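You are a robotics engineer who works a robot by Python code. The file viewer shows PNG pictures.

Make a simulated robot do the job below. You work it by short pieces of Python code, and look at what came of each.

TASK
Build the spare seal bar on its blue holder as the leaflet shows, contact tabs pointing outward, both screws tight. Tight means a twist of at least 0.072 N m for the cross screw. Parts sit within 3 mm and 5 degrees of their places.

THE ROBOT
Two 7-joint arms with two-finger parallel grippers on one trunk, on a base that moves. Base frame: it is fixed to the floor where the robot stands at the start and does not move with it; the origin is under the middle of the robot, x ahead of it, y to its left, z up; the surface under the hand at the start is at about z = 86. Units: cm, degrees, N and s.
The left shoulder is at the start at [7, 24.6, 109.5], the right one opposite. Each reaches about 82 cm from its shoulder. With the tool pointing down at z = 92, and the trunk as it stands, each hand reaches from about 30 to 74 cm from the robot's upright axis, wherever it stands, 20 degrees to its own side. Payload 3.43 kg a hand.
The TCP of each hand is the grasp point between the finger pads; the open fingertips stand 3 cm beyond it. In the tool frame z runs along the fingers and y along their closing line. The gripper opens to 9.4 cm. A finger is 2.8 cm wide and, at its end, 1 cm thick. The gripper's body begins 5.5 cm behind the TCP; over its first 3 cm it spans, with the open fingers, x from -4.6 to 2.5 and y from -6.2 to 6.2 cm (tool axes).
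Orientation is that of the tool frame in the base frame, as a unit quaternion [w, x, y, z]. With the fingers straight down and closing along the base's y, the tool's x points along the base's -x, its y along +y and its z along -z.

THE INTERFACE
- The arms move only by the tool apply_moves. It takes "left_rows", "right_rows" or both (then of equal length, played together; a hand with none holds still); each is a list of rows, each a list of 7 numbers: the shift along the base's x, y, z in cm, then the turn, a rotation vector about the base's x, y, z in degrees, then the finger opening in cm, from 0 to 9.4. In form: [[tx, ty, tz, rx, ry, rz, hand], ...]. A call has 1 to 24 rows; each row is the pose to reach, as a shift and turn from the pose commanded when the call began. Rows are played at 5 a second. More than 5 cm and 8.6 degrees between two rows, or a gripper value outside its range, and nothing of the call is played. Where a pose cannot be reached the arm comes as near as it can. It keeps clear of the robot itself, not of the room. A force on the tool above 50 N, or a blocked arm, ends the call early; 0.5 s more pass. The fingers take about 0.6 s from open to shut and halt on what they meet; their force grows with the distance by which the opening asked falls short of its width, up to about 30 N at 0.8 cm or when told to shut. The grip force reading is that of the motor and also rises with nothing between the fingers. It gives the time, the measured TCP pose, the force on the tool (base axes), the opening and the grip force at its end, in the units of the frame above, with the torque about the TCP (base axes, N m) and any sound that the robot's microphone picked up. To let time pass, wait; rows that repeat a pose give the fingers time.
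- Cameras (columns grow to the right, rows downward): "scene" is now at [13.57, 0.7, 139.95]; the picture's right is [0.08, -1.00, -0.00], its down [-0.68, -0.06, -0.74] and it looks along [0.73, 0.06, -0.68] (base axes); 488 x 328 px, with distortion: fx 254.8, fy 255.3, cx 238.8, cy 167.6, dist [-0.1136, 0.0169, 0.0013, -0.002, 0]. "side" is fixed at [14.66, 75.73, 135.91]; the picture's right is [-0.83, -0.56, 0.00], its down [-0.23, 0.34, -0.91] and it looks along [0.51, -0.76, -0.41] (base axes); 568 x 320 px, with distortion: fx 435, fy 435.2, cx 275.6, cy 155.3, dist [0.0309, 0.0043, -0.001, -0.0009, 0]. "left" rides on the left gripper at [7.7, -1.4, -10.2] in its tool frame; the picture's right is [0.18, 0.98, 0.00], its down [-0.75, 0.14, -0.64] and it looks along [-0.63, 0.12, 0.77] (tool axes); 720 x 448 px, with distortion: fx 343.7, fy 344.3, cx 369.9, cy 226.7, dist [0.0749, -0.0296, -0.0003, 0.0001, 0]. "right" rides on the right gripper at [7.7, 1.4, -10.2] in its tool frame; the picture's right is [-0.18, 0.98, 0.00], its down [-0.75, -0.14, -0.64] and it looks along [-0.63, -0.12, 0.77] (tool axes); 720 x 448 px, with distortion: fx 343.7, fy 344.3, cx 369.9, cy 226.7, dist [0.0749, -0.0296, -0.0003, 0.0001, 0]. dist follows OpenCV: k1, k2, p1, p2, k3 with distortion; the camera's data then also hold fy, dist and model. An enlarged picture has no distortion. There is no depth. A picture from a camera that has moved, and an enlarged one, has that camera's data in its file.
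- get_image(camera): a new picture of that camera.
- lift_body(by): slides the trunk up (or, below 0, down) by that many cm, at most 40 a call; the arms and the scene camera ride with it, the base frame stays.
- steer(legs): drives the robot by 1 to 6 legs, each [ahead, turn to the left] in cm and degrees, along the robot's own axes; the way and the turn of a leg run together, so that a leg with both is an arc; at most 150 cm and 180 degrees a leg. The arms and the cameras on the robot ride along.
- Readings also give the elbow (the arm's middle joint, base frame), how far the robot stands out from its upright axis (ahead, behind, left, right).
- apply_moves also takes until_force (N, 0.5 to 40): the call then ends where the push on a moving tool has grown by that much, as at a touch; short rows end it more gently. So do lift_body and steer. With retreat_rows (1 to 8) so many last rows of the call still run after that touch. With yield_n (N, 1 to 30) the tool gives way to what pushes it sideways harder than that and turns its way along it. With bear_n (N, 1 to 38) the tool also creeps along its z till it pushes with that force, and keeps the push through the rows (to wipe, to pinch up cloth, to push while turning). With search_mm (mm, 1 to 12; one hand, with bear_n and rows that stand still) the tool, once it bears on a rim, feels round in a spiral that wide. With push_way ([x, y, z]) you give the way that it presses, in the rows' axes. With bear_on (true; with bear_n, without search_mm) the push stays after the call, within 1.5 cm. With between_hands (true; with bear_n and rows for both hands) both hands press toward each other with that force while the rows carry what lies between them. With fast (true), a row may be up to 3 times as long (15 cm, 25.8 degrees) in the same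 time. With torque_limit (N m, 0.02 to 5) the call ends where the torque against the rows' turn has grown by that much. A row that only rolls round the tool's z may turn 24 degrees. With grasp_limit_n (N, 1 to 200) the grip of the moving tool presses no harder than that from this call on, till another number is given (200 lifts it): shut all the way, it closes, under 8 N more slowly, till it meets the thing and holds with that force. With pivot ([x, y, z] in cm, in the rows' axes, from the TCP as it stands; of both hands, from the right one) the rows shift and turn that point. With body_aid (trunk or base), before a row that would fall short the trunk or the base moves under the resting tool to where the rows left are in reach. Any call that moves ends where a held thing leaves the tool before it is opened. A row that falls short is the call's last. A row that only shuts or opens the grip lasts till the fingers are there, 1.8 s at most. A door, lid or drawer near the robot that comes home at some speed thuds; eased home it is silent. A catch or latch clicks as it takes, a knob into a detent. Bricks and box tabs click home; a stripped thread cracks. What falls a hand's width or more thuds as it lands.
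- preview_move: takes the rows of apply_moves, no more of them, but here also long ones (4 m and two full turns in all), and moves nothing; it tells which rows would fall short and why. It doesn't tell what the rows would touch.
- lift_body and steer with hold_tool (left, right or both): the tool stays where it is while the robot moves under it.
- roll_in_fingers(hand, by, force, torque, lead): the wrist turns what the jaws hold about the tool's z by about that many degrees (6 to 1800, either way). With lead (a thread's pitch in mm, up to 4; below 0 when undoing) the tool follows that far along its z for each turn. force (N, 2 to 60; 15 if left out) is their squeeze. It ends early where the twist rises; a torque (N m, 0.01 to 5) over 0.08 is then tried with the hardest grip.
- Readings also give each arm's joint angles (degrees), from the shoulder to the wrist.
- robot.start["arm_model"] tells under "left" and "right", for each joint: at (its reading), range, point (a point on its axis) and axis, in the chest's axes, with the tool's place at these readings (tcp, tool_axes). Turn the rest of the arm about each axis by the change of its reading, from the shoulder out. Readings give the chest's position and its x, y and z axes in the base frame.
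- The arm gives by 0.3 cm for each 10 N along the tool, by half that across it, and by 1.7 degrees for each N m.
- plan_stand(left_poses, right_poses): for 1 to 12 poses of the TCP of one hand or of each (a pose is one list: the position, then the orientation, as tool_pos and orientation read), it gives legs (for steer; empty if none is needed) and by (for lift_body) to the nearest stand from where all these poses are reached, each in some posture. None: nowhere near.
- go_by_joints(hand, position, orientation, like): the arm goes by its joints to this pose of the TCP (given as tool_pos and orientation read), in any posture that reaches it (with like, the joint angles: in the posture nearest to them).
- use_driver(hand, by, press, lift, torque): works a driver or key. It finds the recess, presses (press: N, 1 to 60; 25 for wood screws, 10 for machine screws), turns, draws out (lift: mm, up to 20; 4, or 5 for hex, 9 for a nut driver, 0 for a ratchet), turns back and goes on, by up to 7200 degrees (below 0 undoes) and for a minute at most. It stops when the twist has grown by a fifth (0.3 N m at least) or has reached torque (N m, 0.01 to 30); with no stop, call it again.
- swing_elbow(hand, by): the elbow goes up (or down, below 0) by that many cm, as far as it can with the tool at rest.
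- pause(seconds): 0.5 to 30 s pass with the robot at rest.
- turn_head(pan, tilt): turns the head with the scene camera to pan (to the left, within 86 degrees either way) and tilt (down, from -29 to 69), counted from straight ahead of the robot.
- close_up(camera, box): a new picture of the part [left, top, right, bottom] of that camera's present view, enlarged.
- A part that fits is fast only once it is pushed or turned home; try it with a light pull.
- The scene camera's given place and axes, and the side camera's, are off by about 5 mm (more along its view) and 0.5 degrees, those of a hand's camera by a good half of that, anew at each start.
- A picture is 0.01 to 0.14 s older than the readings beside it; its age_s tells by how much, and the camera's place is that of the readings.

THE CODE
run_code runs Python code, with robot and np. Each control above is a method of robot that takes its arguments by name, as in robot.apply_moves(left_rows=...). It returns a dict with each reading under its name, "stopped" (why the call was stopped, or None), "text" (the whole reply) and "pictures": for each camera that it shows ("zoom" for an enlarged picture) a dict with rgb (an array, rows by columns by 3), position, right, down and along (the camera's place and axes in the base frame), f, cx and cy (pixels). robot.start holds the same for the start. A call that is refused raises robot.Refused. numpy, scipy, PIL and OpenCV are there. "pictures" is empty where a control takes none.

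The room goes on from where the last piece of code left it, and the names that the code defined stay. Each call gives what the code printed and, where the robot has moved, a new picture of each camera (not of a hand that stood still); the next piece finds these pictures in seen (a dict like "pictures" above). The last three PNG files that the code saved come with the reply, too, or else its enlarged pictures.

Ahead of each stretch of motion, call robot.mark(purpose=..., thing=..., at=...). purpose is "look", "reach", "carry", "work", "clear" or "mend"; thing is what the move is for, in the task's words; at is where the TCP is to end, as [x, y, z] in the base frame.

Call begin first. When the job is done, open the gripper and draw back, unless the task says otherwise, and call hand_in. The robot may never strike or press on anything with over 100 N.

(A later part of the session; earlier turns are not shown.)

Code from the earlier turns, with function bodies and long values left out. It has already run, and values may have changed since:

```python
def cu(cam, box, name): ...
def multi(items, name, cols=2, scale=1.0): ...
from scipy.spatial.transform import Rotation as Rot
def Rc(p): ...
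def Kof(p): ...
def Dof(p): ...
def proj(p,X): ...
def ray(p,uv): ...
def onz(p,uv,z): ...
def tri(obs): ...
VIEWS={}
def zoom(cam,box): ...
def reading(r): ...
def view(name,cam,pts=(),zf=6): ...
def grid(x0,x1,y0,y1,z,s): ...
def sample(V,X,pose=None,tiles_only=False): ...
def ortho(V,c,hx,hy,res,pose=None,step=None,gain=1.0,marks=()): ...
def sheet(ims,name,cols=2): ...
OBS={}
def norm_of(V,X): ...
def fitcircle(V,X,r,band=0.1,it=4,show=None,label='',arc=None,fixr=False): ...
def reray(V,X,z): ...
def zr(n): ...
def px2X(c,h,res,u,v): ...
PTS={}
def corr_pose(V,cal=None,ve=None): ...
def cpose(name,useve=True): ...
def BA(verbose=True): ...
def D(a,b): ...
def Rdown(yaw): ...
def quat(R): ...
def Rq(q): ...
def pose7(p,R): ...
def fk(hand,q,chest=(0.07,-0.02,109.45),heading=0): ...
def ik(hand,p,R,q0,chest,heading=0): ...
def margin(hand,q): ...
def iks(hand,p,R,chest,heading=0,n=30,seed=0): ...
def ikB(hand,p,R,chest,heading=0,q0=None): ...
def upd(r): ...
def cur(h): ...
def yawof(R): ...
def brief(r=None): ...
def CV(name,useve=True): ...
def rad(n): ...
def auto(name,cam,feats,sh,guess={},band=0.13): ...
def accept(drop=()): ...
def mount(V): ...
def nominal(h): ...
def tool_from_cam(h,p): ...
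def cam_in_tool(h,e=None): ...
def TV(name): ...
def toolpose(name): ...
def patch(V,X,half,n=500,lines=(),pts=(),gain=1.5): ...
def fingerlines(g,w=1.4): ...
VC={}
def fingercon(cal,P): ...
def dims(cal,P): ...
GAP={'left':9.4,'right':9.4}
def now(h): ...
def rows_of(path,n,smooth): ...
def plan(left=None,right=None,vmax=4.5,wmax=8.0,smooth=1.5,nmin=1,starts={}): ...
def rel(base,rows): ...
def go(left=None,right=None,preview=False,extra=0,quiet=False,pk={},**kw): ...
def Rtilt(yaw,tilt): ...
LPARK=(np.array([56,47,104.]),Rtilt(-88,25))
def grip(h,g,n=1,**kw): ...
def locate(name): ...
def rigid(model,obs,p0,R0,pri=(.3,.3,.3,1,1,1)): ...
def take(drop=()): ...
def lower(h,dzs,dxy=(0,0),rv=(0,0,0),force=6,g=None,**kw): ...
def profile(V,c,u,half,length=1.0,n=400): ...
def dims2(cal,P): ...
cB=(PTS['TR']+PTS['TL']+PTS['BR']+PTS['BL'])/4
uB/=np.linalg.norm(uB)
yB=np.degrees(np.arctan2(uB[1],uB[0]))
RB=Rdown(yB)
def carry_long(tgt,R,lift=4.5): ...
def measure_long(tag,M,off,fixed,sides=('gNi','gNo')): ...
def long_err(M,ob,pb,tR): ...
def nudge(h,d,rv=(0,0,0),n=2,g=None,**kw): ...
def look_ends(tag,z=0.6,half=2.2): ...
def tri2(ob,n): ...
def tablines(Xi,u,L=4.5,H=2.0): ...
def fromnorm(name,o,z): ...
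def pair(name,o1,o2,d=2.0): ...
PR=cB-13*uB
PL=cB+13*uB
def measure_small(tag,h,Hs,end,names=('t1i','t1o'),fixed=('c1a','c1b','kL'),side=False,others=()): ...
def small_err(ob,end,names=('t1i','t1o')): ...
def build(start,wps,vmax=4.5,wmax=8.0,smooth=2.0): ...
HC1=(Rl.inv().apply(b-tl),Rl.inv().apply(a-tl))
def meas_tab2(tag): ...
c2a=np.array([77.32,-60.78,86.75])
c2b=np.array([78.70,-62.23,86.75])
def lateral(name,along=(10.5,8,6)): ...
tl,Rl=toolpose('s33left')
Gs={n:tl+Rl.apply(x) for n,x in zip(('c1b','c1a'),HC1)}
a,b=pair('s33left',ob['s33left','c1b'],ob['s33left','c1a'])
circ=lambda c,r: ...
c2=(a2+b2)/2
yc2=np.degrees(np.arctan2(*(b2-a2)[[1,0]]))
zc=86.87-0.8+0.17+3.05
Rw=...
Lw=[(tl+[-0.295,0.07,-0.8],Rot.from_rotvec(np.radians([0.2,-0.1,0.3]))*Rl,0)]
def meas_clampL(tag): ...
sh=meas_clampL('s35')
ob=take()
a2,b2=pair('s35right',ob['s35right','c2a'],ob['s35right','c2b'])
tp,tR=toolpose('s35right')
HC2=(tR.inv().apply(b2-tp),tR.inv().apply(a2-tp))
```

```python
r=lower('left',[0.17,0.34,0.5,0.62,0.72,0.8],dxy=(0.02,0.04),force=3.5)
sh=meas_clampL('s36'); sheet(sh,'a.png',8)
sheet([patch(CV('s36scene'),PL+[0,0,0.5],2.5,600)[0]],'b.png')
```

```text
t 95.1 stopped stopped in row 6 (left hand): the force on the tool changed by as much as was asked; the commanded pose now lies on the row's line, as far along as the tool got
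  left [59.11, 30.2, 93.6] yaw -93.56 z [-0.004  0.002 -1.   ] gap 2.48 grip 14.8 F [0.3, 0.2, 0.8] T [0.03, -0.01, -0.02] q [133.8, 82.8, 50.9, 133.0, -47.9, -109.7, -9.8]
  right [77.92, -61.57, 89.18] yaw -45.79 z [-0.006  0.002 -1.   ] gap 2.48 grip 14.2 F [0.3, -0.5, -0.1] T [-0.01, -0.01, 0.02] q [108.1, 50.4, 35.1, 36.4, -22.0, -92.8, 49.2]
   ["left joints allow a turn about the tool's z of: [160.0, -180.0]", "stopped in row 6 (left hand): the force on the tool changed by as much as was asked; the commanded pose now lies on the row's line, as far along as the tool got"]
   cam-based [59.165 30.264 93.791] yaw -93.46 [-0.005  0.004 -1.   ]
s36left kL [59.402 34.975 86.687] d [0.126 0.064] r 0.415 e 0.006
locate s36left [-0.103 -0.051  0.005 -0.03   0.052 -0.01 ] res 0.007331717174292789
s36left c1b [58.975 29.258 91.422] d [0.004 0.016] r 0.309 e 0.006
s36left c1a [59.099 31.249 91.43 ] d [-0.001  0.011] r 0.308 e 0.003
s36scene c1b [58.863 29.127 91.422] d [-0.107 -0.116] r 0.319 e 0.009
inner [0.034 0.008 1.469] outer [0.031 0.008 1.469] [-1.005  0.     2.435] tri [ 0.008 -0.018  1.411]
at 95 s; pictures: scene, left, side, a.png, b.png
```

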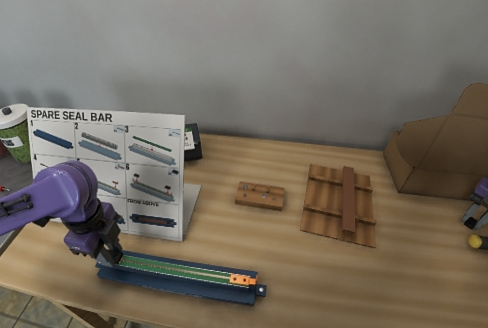

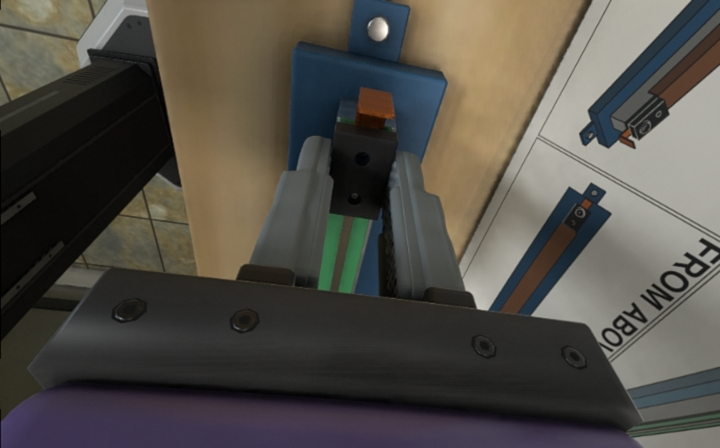

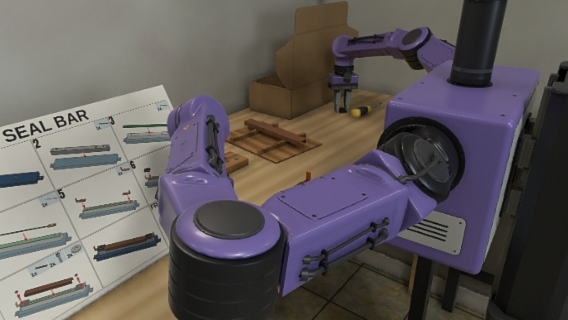

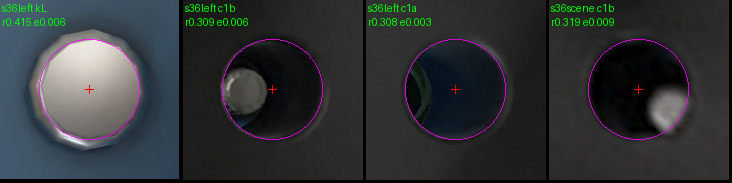

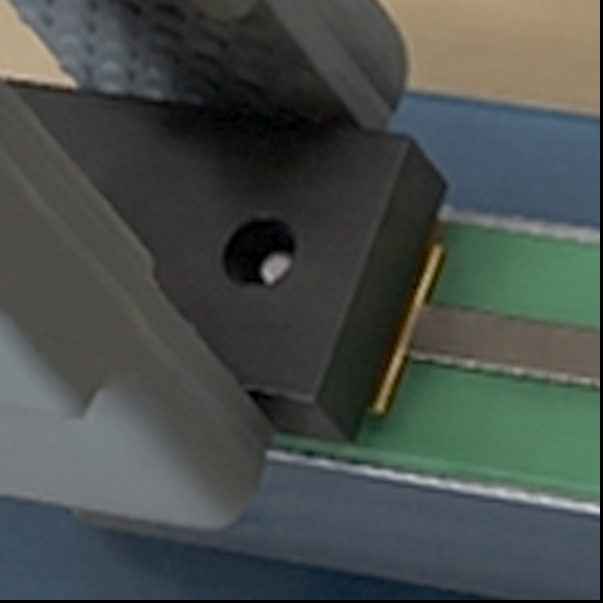

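```python
robot.mark(purpose='clear',thing='black clamp',at=[56,47,104])
r=grip('left',3.4)
tl,Rl=now('left'); tp,tR=now('right')
RRe=Rdown(yB); PC2=PR+[0,0,2.95]-RRe.apply(HC2[0]); print(PC2)
Lw=[(tl+[0,0,4.5],Rl,3.4,2.0),(*LPARK,4.5,2.5),(*LPARK,4.5,None,6)]
Rw=[(tp+[-0.5,0.5,6.5],tR,0,3.0),((66,-28,99.5),Rdown(30),0),(PC2+[0,-0.3,3.2],RRe,0),(PC2,RRe,0,1.8)]
st,rows=go(Lw,Rw,preview=True)
robot.mark(purpose='carry',thing='black clamp',at=[float(PC2[0]),float(PC2[1]),93.6])
r=go(Lw,Rw)
```

```text
t 95.6 stopped None
  left [59.13, 30.19, 93.59] yaw -93.56 z [-0.006  0.003 -1.   ] gap 3.38 grip 0.0 F [-0.1, 0.2, 0.3] T [-0.01, 0.0, 0.0] q [133.8, 82.8, 50.9, 133.0, -48.0, -109.7, -9.8]
  right [77.93, -61.57, 89.19] yaw -45.79 z [-0.006  0.002 -1.   ] gap 2.48 grip 13.1 F [-0.2, -0.7, 0.7] T [0.01, 0.0, 0.0] q [108.1, 50.4, 35.1, 36.4, -22.0, -92.8, 49.2]
   ["left joints allow a turn about the tool's z of: [160.0, -180.0]"]
[57.186  2.245 95.178]
22 rows: every row is in reach
t 100.5 stopped None
  left [55.86, 46.92, 103.95] yaw -87.91 z [ 0.023 -0.424 -0.906] gap 4.48 grip 0.0 F [-0.5, 0.8, -0.3] T [0.01, 0.02, 0.0] q [137.9, 106.6, 70.9, 107.8, -2.8, -152.3, -9.1]
  right [57.25, 2.22, 95.0] yaw 86.27 z [ 0.003 -0.    -1.   ] gap 2.48 grip 13.8 F [-0.8, -0.2, 0.4] T [0.02, 0.01, 0.01] q [125.7, 14.4, 68.4, 114.5, -38.6, -79.6, 24.0]
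   ["left joints allow a turn about the tool's z of: [170.0, -260.0]", "right joints allow a turn about the tool's z of: [200.0, -250.0]"]
   left 22 rows; at [ 55.836  47.048 103.95 ] yaw -87.75 miss [-0.164  0.048 -0.05 ] [-0.045 -0.432  0.249]
   right 22 rows; at [57.226  2.177 95.04 ] yaw 86.21 miss [ 0.039 -0.068 -0.138] [-0.015 -0.067 -0.099]
at 101 s; pictures: scene, right, left, side
```

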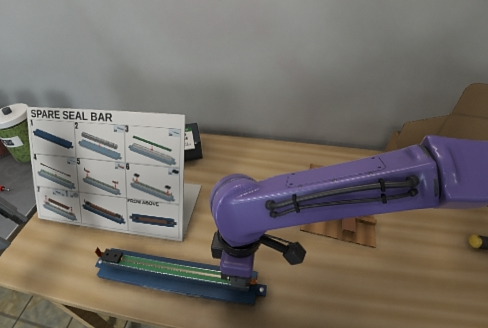

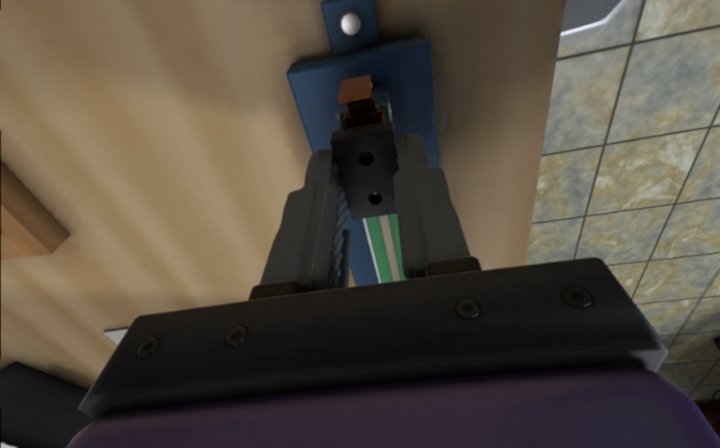

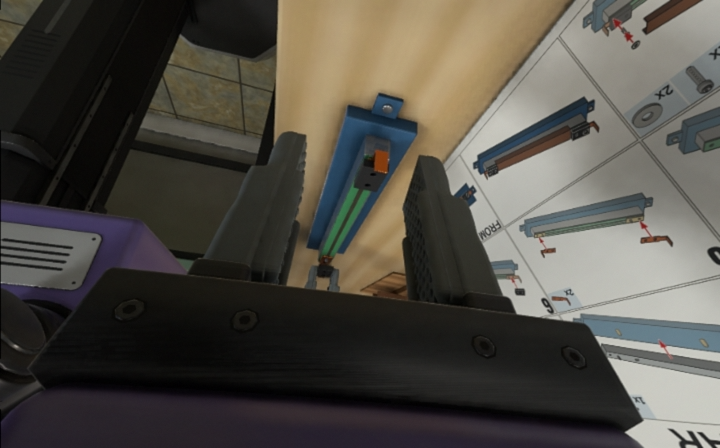

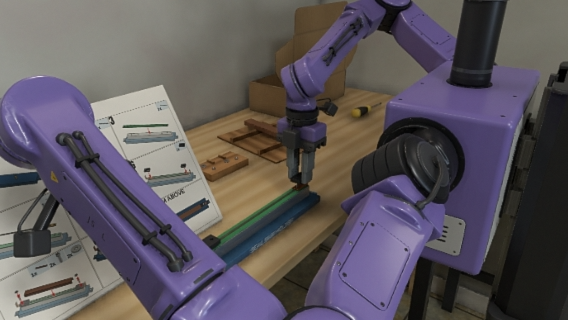

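```python
def meas_clampR(tag):
    sh=[]
    auto(tag+'right','right',['kR'],sh); accept(); locate(tag+'right')
    tp,tR=toolpose(tag+'right'); Gs={n:tp+tR.apply(x) for n,x in zip(('c2b','c2a'),HC2)}
    auto(tag+'right','right',list(Gs),sh,Gs); auto(tag+'side','side',['c2b'],sh,Gs); ob=take()
    a,b=pair(tag+'right',ob[tag+'right','c2b'],ob[tag+'right','c2a']); print('inner',a-PR,'outer',b-PR+2*uB,tR.inv().apply(a-tp),'tri',tri2(ob,'c2b')-PR)
    for x in lateral(tag+'right',(-8,-6)): print(x)
    return sh
sh=meas_clampR('s37')
auto('s37scene','scene',['kL','kR'],sh); accept(); locate('s37scene')
auto('s37left','left',['kL'],sh); accept(); locate('s37left')
Gs={'cLi':PL+[0,0,1.35],'cLo':PL+2*uB+[0,0,1.35]}
auto('s37scene','scene',list(Gs),sh,Gs); auto('s37left','left',list(Gs),sh,Gs); ob=take()
small_err(ob,1,('cLi','cLo'))
sheet(sh,'a.png',10)
view('s37left','left',[(57.3,3,91.3)])
sheet([patch(CV('s37left'),PR+[0,0,1.2],2.5,600)[0],patch(CV('s37side'),PR+[0,0,1.2],2.5,600)[0],patch(CV('s37left'),PL+uB+[0,0,1.0],2.5,600)[0]],'b.png',3)
```

```text
s37right kR [56.969 -2.534 86.688] d [ 0.021 -0.123] r 0.461 e 0.010
locate s37right [-0.017  0.097  0.011  0.056  0.01   0.006] res 0.005204452850348845
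s37right c2b [57.287  3.319 92.722] d [-0.006  0.017] r 0.321 e 0.008
s37right c2a [57.171  1.318 92.707] d [-0.006  0.013] r 0.326 e 0.004
s37side c2b [57.253  3.269 92.722] d [-0.04  -0.033] r 0.279 e 0.015
inner [0.006 0.005 2.907] outer [0.016 0.005 2.907] [-0.983 -0.002  2.26 ] tri [-0.007  0.032  2.85 ]
(-8, [(-1.295, 0.96), (-1.254, 0.94), (-1.119, 1.62), (-0.323, 1.06), (0.163, 1.39), (0.603, 0.62)])
(-6, [(-1.295, 1.0), (-1.254, 0.87), (-1.119, 1.54), (-0.318, 1.0), (0.163, 1.08), (0.493, 0.66)])
s37scene kL [59.241 34.917 86.687] d [-0.035  0.006] r 0.444 e 0.015
s37scene kR [57.001 -2.409 86.688] d [0.052 0.003] r 0.435 e 0.008
locate s37scene [-0.01   0.001 -0.008  0.034  0.024 -0.103] res 0.006226432723346852
s37left kL [59.312 35.061 86.687] d [0.036 0.149] r 0.481 e 0.009
locate s37left [-0.029 -0.045  0.039 -0.07   0.017 -0.032] res 0.003849216031276832
s37scene cLi [58.983 29.25  91.241] d [0.04  0.043] r 0.304 e 0.006
s37scene cLo [59.117 31.253 91.241] d [0.046 0.05 ] r 0.292 e 0.007
s37left cLi [58.989 29.112 91.241] d [ 0.047 -0.095] r 0.293 e 0.008
s37left cLo [59.113 31.109 91.241] d [ 0.043 -0.094] r 0.301 e 0.005
inner [0.022 0.009 1.412] outer [0.019 0.009 1.418] yaw 0.07 len 2.001
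at 101 s; pictures: a.png, b.png
```

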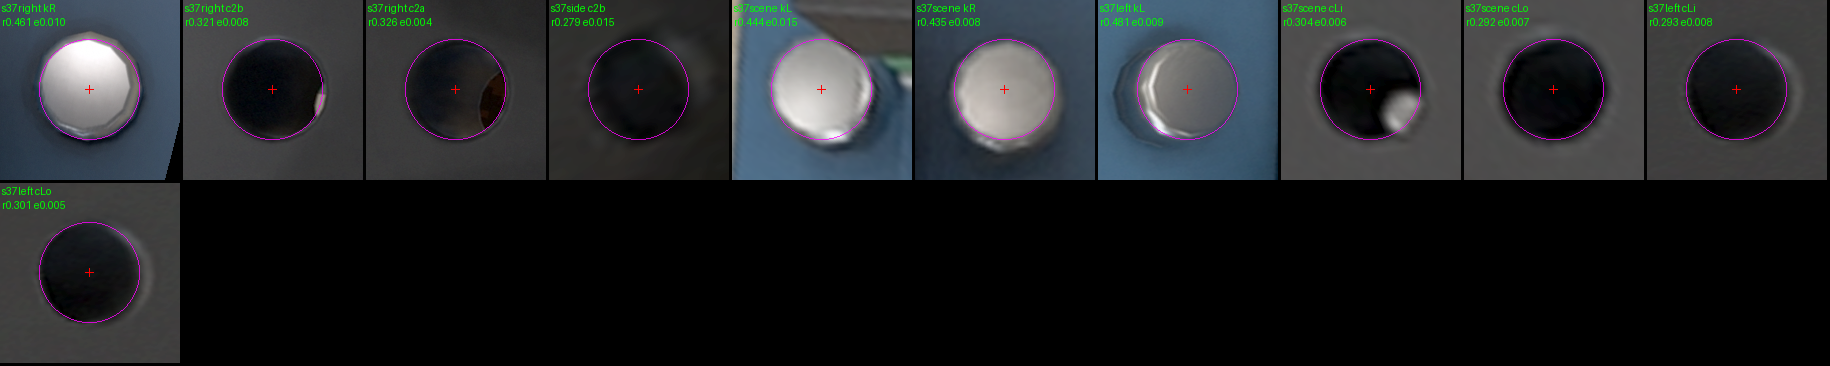

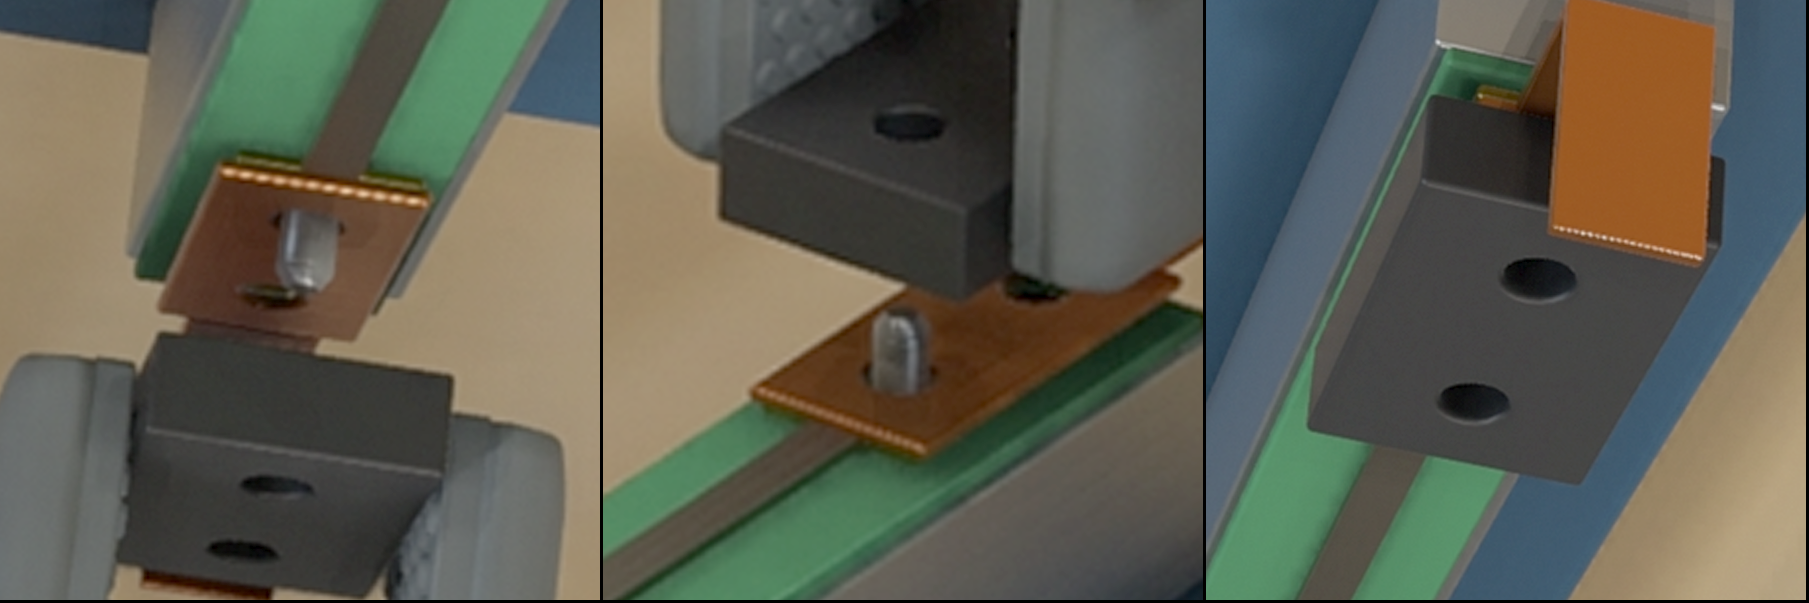

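```python
for k in [('s37scene','kL'),('s37scene','kR')]: OBS.pop(k)
r=lower('right',[0.35,0.65,0.9,1.1,1.28,1.42,1.52],dxy=(0,-0.01),force=3.5)
sh=meas_clampR('s38'); sheet(sh,'a.png',8)
```

```text
t 102.3 stopped None
  left [55.87, 46.91, 103.95] yaw -87.91 z [ 0.023 -0.424 -0.906] gap 4.48 grip 0.2 F [0.0, 0.2, -0.2] T [-0.03, 0.0, 0.0] q [137.9, 106.6, 70.9, 107.8, -2.8, -152.3, -9.1]
  right [57.29, 2.05, 93.84] yaw 86.27 z [ 0.003 -0.    -1.   ] gap 2.48 grip 13.1 F [0.6, 0.1, 0.0] T [0.03, 0.01, 0.01] q [124.8, 13.9, 67.2, 115.0, -40.7, -77.8, 24.0]
   ["right joints allow a turn about the tool's z of: [200.0, -250.0]"]
   cam-based [57.295  2.145 93.747] yaw 86.16 [ 0.003 -0.001 -1.   ]
s38right kR [57.067 -2.51  86.688] d [ 0.118 -0.098] r 0.462 e 0.007
locate s38right [-0.096  0.079  0.004  0.044  0.05   0.012] res 0.00782333523866358
s38right c2b [57.269  3.258 91.418] d [-0.011  0.011] r 0.325 e 0.007
s38right c2a [57.157  1.265 91.405] d [-0.005  0.014] r 0.327 e 0.004
s38side c2b [57.309  3.087 91.418] d [ 0.029 -0.16 ] r 0.274 e 0.015
inner [-0.004 -0.016  1.546] outer [ 0.012 -0.017  1.546] [-1.016 -0.004  2.318] tri [-0.02  -0.058  1.6  ]
(-8, [(-1.3, 1.01), (-1.259, 0.99), (-1.129, 1.68), (-0.333, 1.08), (0.148, 1.3), (0.603, 0.66)])
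(-6, [(-1.305, 1.01), (-1.259, 0.83), (-1.129, 1.51), (-0.333, 0.97), (0.148, 0.95), (0.533, 0.33), (0.558, 0.38), (1.179, 0.54)])
at 102 s; pictures: scene, right, side, a.png
```

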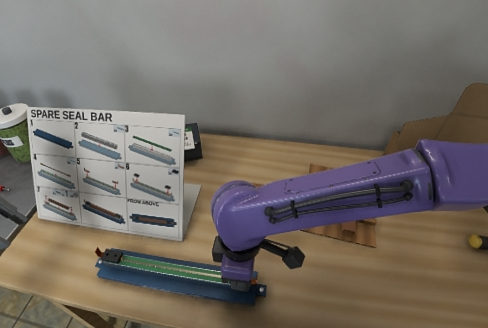

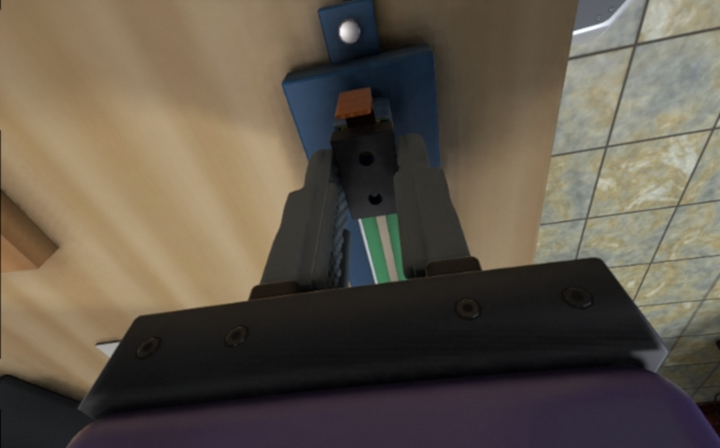

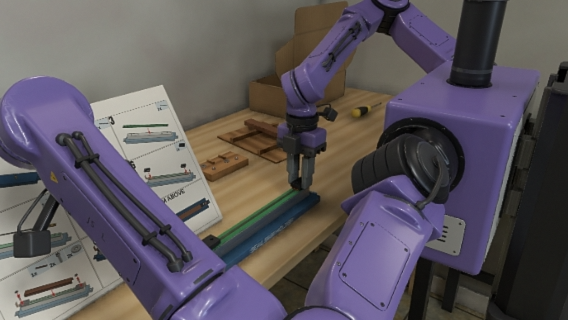

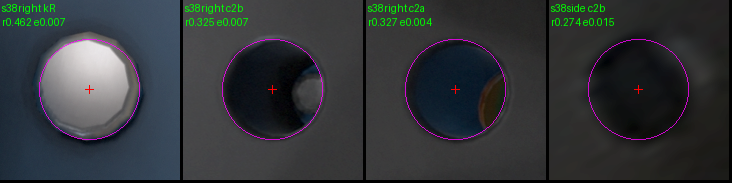

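```python
r=lower('right',[0.1,0.2],force=3)
robot.mark(purpose='clear',thing='black clamp',at=[57.3,2.1,98])
r=grip('right',3.5)
view('s39side','side',[(72.5,-23.5,89),(93,-28,89)])
ims=[]
for n in('s2right','s2scene','s0right'):
    ims.append(ortho(CV(n),(72,-23.5,89.4),2.5,2.5,0.01,step=1,gain=1.4))
for n in('s2right','s2scene','s0scene'):
    ims.append(ortho(CV(n),(94,-28.2,89.4),2.5,2.5,0.01,step=1,gain=1.4))
sheet(ims,'a.png',3)
sheet([patch(CV(n),(71.8,-23.3,88.7),2.2,500)[0] for n in('s39side','s2scene','s0right')],'b.png',3)
```

```text
t 103.5 stopped stopped in row 2 (right hand): the force on the tool changed by as much as was asked; the commanded pose now lies on the row's line, as far along as the tool got
  left [55.86, 46.9, 103.96] yaw -87.91 z [ 0.023 -0.424 -0.906] gap 4.48 grip 0.1 F [-0.3, -0.2, -0.6] T [-0.04, 0.02, 0.0] q [137.9, 106.6, 70.9, 107.8, -2.8, -152.3, -9.1]
  right [57.3, 2.24, 93.59] yaw 86.27 z [ 0.003 -0.    -1.   ] gap 2.48 grip 13.8 F [-0.5, 0.1, 0.7] T [-0.05, -0.01, 0.03] q [124.7, 13.7, 67.0, 114.9, -40.8, -77.6, 24.0]
   ["right joints allow a turn about the tool's z of: [200.0, -250.0]", "stopped in row 2 (right hand): the force on the tool changed by as much as was asked; the commanded pose now lies on the row's line, as far along as the tool got"]
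   cam-based [57.359  2.057 93.588] yaw 86.19 [ 0.003 -0.001 -1.   ]
t 104.1 stopped None
  left [55.87, 46.91, 103.95] yaw -87.91 z [ 0.023 -0.424 -0.906] gap 4.48 grip 0.1 F [-0.5, -0.1, 0.2] T [-0.01, 0.0, 0.03] q [137.9, 106.6, 70.9, 107.8, -2.8, -152.3, -9.1]
  right [57.31, 2.27, 93.58] yaw 86.27 z [ 0.003 -0.    -1.   ] gap 3.48 grip 0.0 F [0.6, 0.2, 0.1] T [-0.02, -0.02, 0.01] q [124.7, 13.6, 67.0, 114.9, -40.8, -77.6, 24.0]
   ["right joints allow a turn about the tool's z of: [200.0, -250.0]"]
at 104 s; pictures: scene, right, side, a.png, b.png
```

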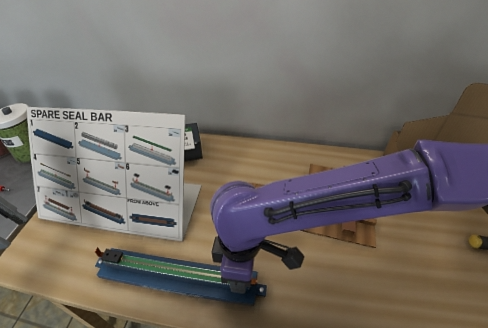

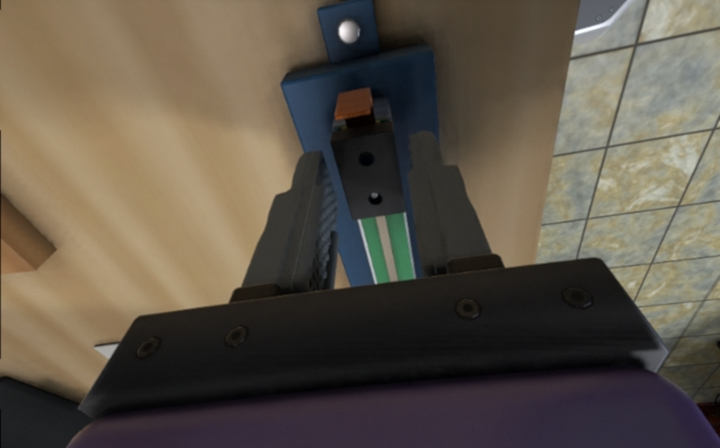

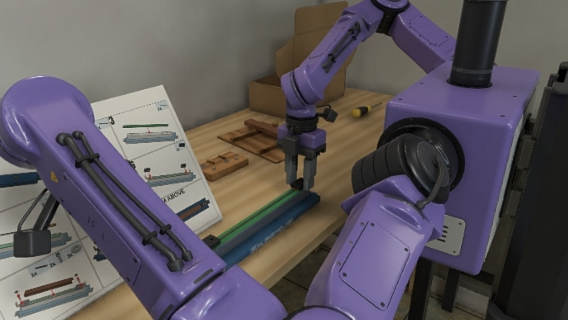

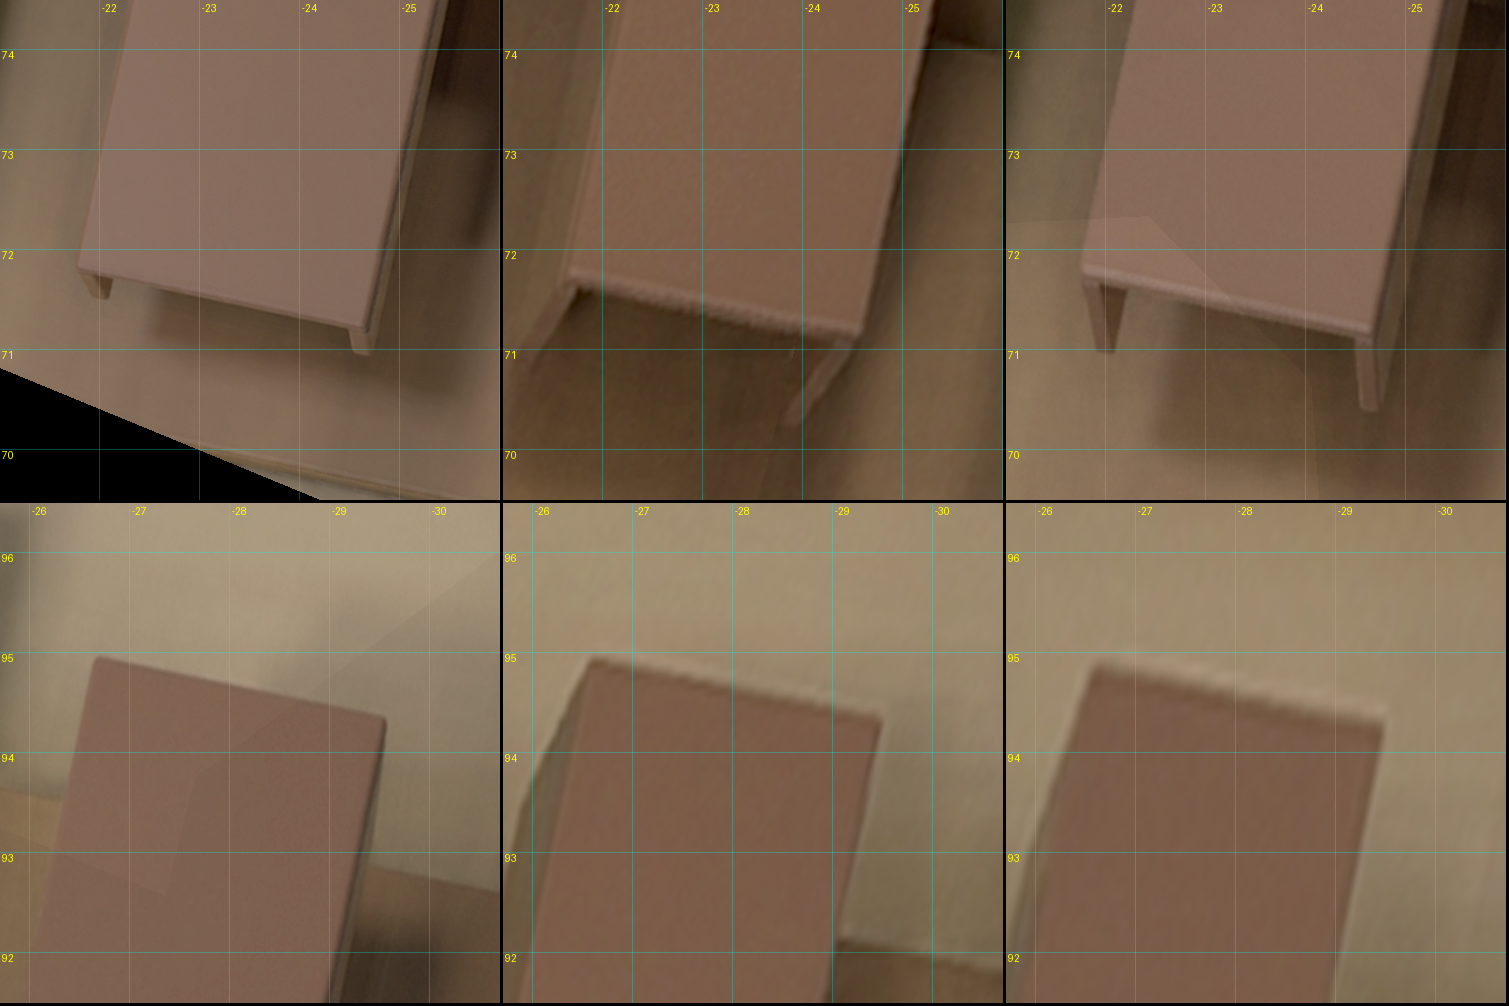

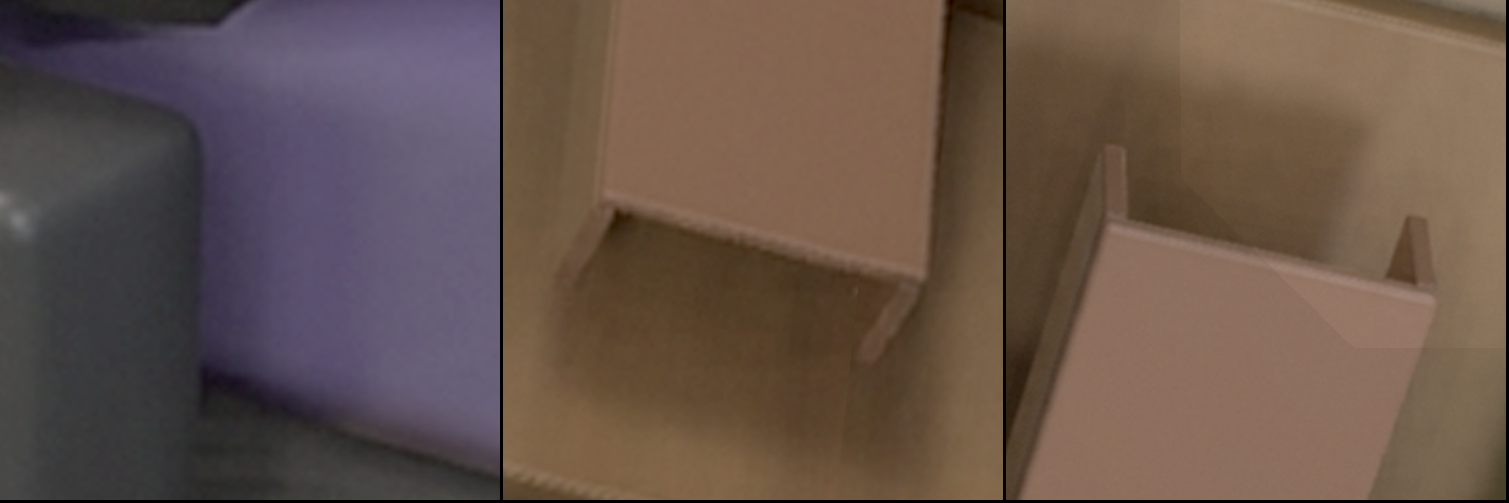

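```python
cv_=np.array([83.11,-25.65,89.3]); ycv=-11.94; zg=cv_[2]-1.0+3.05
tp,tR=now('right')
Rw=[(tp+[0,0,4.5],tR,3.5,2.5),((cv_[0],cv_[1],97),Rdown(ycv),4.4),((cv_[0],cv_[1],zg+1.5),Rdown(ycv),4.4,3.0),((cv_[0],cv_[1],zg),Rdown(ycv),4.4,1.2)]
robot.mark(purpose='reach',thing='brown cover',at=[float(cv_[0]),float(cv_[1]),float(zg)])
r=go(right=Rw)
tp,tR=now('right')
view('s40right','right',[tp+tR.apply([x,y,2]) for x in(4.5,3,-3.5) for y in (-1.5,1.5)])
T=TV('s40right')
for x in(4.5,3,-3.5): print(x,profile(T,(x,0,2.05),(1,0),2.0,0.6,800))
print(tR.inv().apply(cv_-tp))
sh=[]
auto('s40scene','scene',['kL','kR','w1','w2'],sh); accept(); locate('s40scene')
auto('s40left','left',['kL'],sh); accept(); locate('s40left')
Gs={'cLi':PL+[0,0,1.4],'cLo':PL+2*uB+[0,0,1.4]}
auto('s40scene','scene',list(Gs),sh,Gs); auto('s40left','left',list(Gs),sh,Gs)
Gs={'cRi':PR+[0,0,1.4],'cRo':PR-2*uB+[0,0,1.4]}
auto('s40scene','scene',list(Gs),sh,Gs); auto('s40side','side',list(Gs),sh,Gs); obC=take()
small_err(obC,1,('cLi','cLo')); small_err(obC,-1,('cRi','cRo'))
sheet(sh,'a.png',8)
```

```text
t 108.4 stopped None
  left [55.88, 46.9, 103.96] yaw -87.91 z [ 0.023 -0.424 -0.906] gap 4.48 grip 0.1 F [-0.5, 0.0, 0.4] T [0.01, -0.01, 0.03] q [137.7, 106.4, 71.2, 107.7, -2.4, -152.6, -8.8]
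  right [83.02, -25.69, 91.4] yaw -11.71 z [-0.002  0.    -1.   ] gap 4.3 grip 0.0 F [-0.8, 0.0, -0.1] T [0.0, -0.03, -0.02] q [121.6, 27.7, 36.6, 73.0, -26.5, -80.0, 57.9]
   ["right joints allow a turn about the tool's z of: [150.0, -250.0]"]
   right 19 rows; at [ 82.982 -25.781  91.478] yaw -11.78 miss [-0.128 -0.131  0.128] [0.195 0.092 0.165]
4.5 [(-1.429, 1.22), (-1.384, 0.27), (1.589, 0.25)]
3 [(-1.434, 1.12), (-1.389, 0.26)]
-3.5 [(-1.464, 1.15), (1.559, 0.67)]
[-0.103  0.147  2.179]
s40scene kL [59.272 34.918 86.687] d [-0.004  0.006] r 0.440 e 0.007
s40scene kR [56.912 -2.407 86.688] d [-0.036  0.005] r 0.438 e 0.018
s40scene w1 [85.072  3.135 88.028] d [-0.033  0.012] r 0.756 e 0.009
s40scene w2 [82.095 -2.409 88.027] d [-0.035 -0.001] r 0.753 e 0.006
locate s40scene [ 0.012  0.     0.009 -0.017 -0.009  0.018] res 0.012722031914559482
s40left kL [59.328 35.033 86.687] d [0.052 0.121] r 0.463 e 0.009
locate s40left [-0.036 -0.038  0.03  -0.057  0.024 -0.036] res 0.0036172692150636472
s40scene cLi [58.947 29.226 91.291] d [0.005 0.019] r 0.305 e 0.009
s40scene cLo [59.083 31.224 91.291] d [0.012 0.021] r 0.293 e 0.008
s40left cLi [58.964 29.197 91.291] d [ 0.021 -0.01 ] r 0.305 e 0.009
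s40left cLo [59.087 31.202 91.291] d [ 0.016 -0.001] r 0.300 e 0.006
s40scene cRi [57.24   3.206 91.291] d [-0.029 -0.055] r 0.320 e 0.005
s40scene cRo [57.125  1.208 91.291] d [-0.016 -0.057] r 0.318 e 0.006
s40side cRi [57.252  3.199 91.291] d [-0.018 -0.062] r 0.295 e 0.007
s40side cRo [57.095  1.236 91.291] d [-0.046 -0.029] r 0.275 e 0.012
inner [0.009 0.014 1.411] outer [0.01  0.016 1.41 ] yaw -0.02 len 2.002
inner [-0.027 -0.054  1.405] outer [-0.018 -0.06   1.383] yaw 0.25 len 2.006
at 108 s; pictures: scene, right, side, a.png
```

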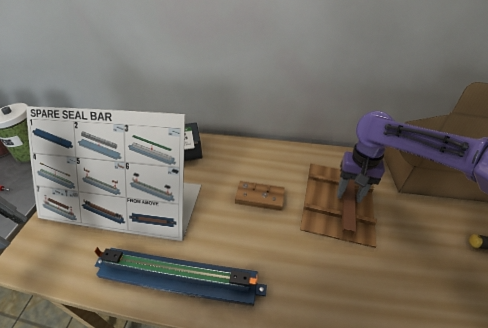

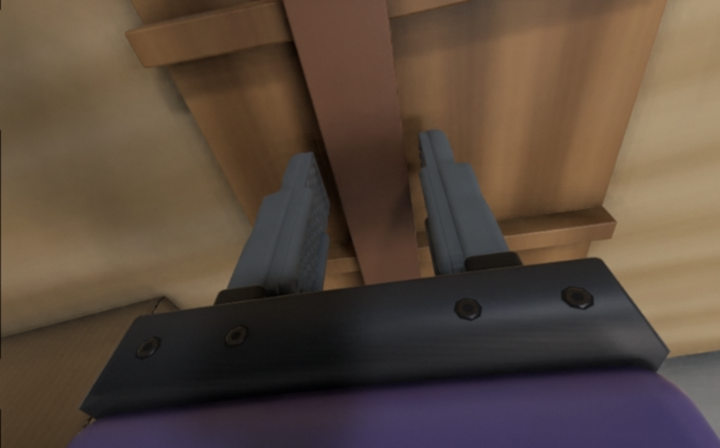

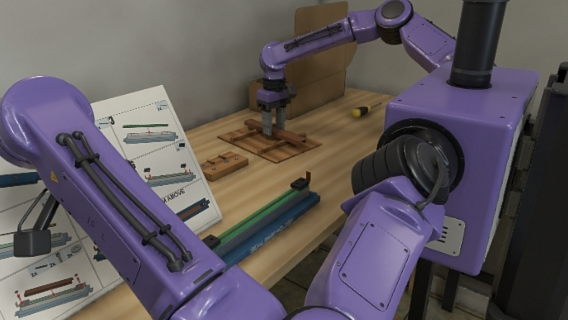

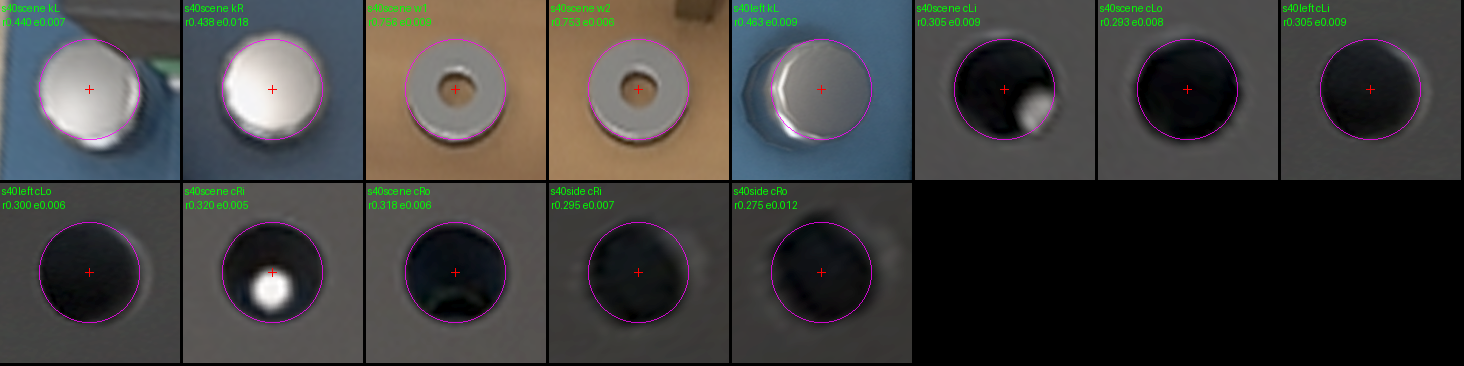

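```python
for n in('cLi','cLo','cRi','cRo'): PTS[n]=tri2(obC,n)
r=grip('right',0,grasp_limit_n=15)
tp,tR=now('right'); offc=tR.inv().apply(cv_-tp); offc[1]=0; print(offc)
tgt=cB-RB.apply(offc); tgt[2]=cB[2]+3.25+offc[2]; print(tgt)
robot.mark(purpose='carry',thing='brown cover',at=[float(tgt[0]),float(tgt[1]),92.5])
Rw=[(tp+[0,0,4],tR,0,3.0),((63,-5,99.5),Rdown(76),0),((tgt[0],tgt[1],98.5),RB,0,4.0),(tgt+[0.03,0.05,0],RB,0,1.8)]
r=go(right=Rw)
tp,tR=now('right'); pc_=tp+tR.apply(offc)
def coverlines(p,R):
    out=[]
    for s in(1,-1):
        out.append([p+R.apply(x) for x in[(11.8*s,-1.5,1.45),(11.8*s,-1.5,0),(11.8*s,1.5,0),(11.8*s,1.5,1.45)]])
        out.append([p+R.apply(x) for x in[(11.8,1.5*s,0),(-11.8,1.5*s,0)]])
    return out
def look_cover(tag,p,R):
    sh=[]
    auto(tag+'scene','scene',['kR','cLo','cRo'],sh); accept(); locate(tag+'scene')
    auto(tag+'left','left',['kL','cLo'],sh); accept(); locate(tag+'left')
    ims=[]
    for c,s in(('scene',-1),('scene',1),('left',-1),('side',1)):
        X=p+R.apply([11.8*s,0,0.7]); view(tag+c,c,[X,X+[1.4,0,0],X-[1.4,0,0]]); im,vc=patch(CV(tag+c),X,2.5,700,lines=coverlines(p,R)); ims.append(im); VC[tag,c,s]=vc
    sheet(ims,'a.png',2); sheet(sh,'b.png',8)
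look_cover('s41',pc_,tR)
```

```text
t 109.4 stopped None
  left [55.87, 46.89, 103.96] yaw -87.91 z [ 0.023 -0.424 -0.906] gap 4.48 grip 0.2 F [0.7, 0.6, -0.2] T [0.03, 0.03, -0.02] q [137.7, 106.4, 71.2, 107.7, -2.4, -152.6, -8.8]
  right [83.03, -25.68, 91.35] yaw -11.71 z [ 0.  0. -1.] gap 3.01 grip 15.1 F [0.0, -0.1, 0.3] T [-0.03, -0.01, 0.0] q [121.5, 27.6, 36.6, 72.9, -26.5, -79.9, 57.9]
   ["right joints allow a turn about the tool's z of: [150.0, -250.0]"]
[-0.093  0.     2.13 ]
[58.1   16.141 95.272]
t 114.3 stopped None
  left [55.87, 46.93, 103.94] yaw -87.91 z [ 0.023 -0.424 -0.906] gap 4.48 grip 0.0 F [0.5, 0.7, 0.5] T [-0.01, 0.01, -0.02] q [137.9, 106.6, 70.9, 107.8, -2.8, -152.3, -9.1]
  right [58.08, 16.46, 95.22] yaw 86.44 z [-0.001  0.007 -1.   ] gap 3.01 grip 14.9 F [-0.3, -0.1, -1.6] T [0.0, -0.04, -0.01] q [123.0, -12.6, 70.7, 84.7, -29.1, -82.8, 22.4]
   ["right joints allow a turn about the tool's z of: [40.0, -240.0]"]
   right 22 rows; at [58.125 16.354 95.343] yaw 86.38 miss [-0.005  0.163  0.071] [0.446 0.205 0.073]
s41scene kR [56.938 -2.445 86.688] d [-0.01  -0.034] r 0.452 e 0.010
s41scene cLo [59.065 31.207 91.301] d [-0.016 -0.012] r 0.298 e 0.009
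s41scene cRo [57.108  1.221 91.275] d [-0.015  0.016] r 0.317 e 0.006
locate s41scene [ 0.009 -0.01  -0.01   0.022 -0.007  0.   ] res 0.02482403925991507
s41left kL [59.31  34.973 86.687] d [0.034 0.061] r 0.415 e 0.010
s41left cLo [59.136 31.341 91.301] d [0.054 0.122] r 0.302 e 0.007
locate s41left [-0.035 -0.004  0.039 -0.033 -0.003 -0.05 ] res 0.015745286579286602
at 114 s; pictures: scene, right, side, a.png, b.png
```

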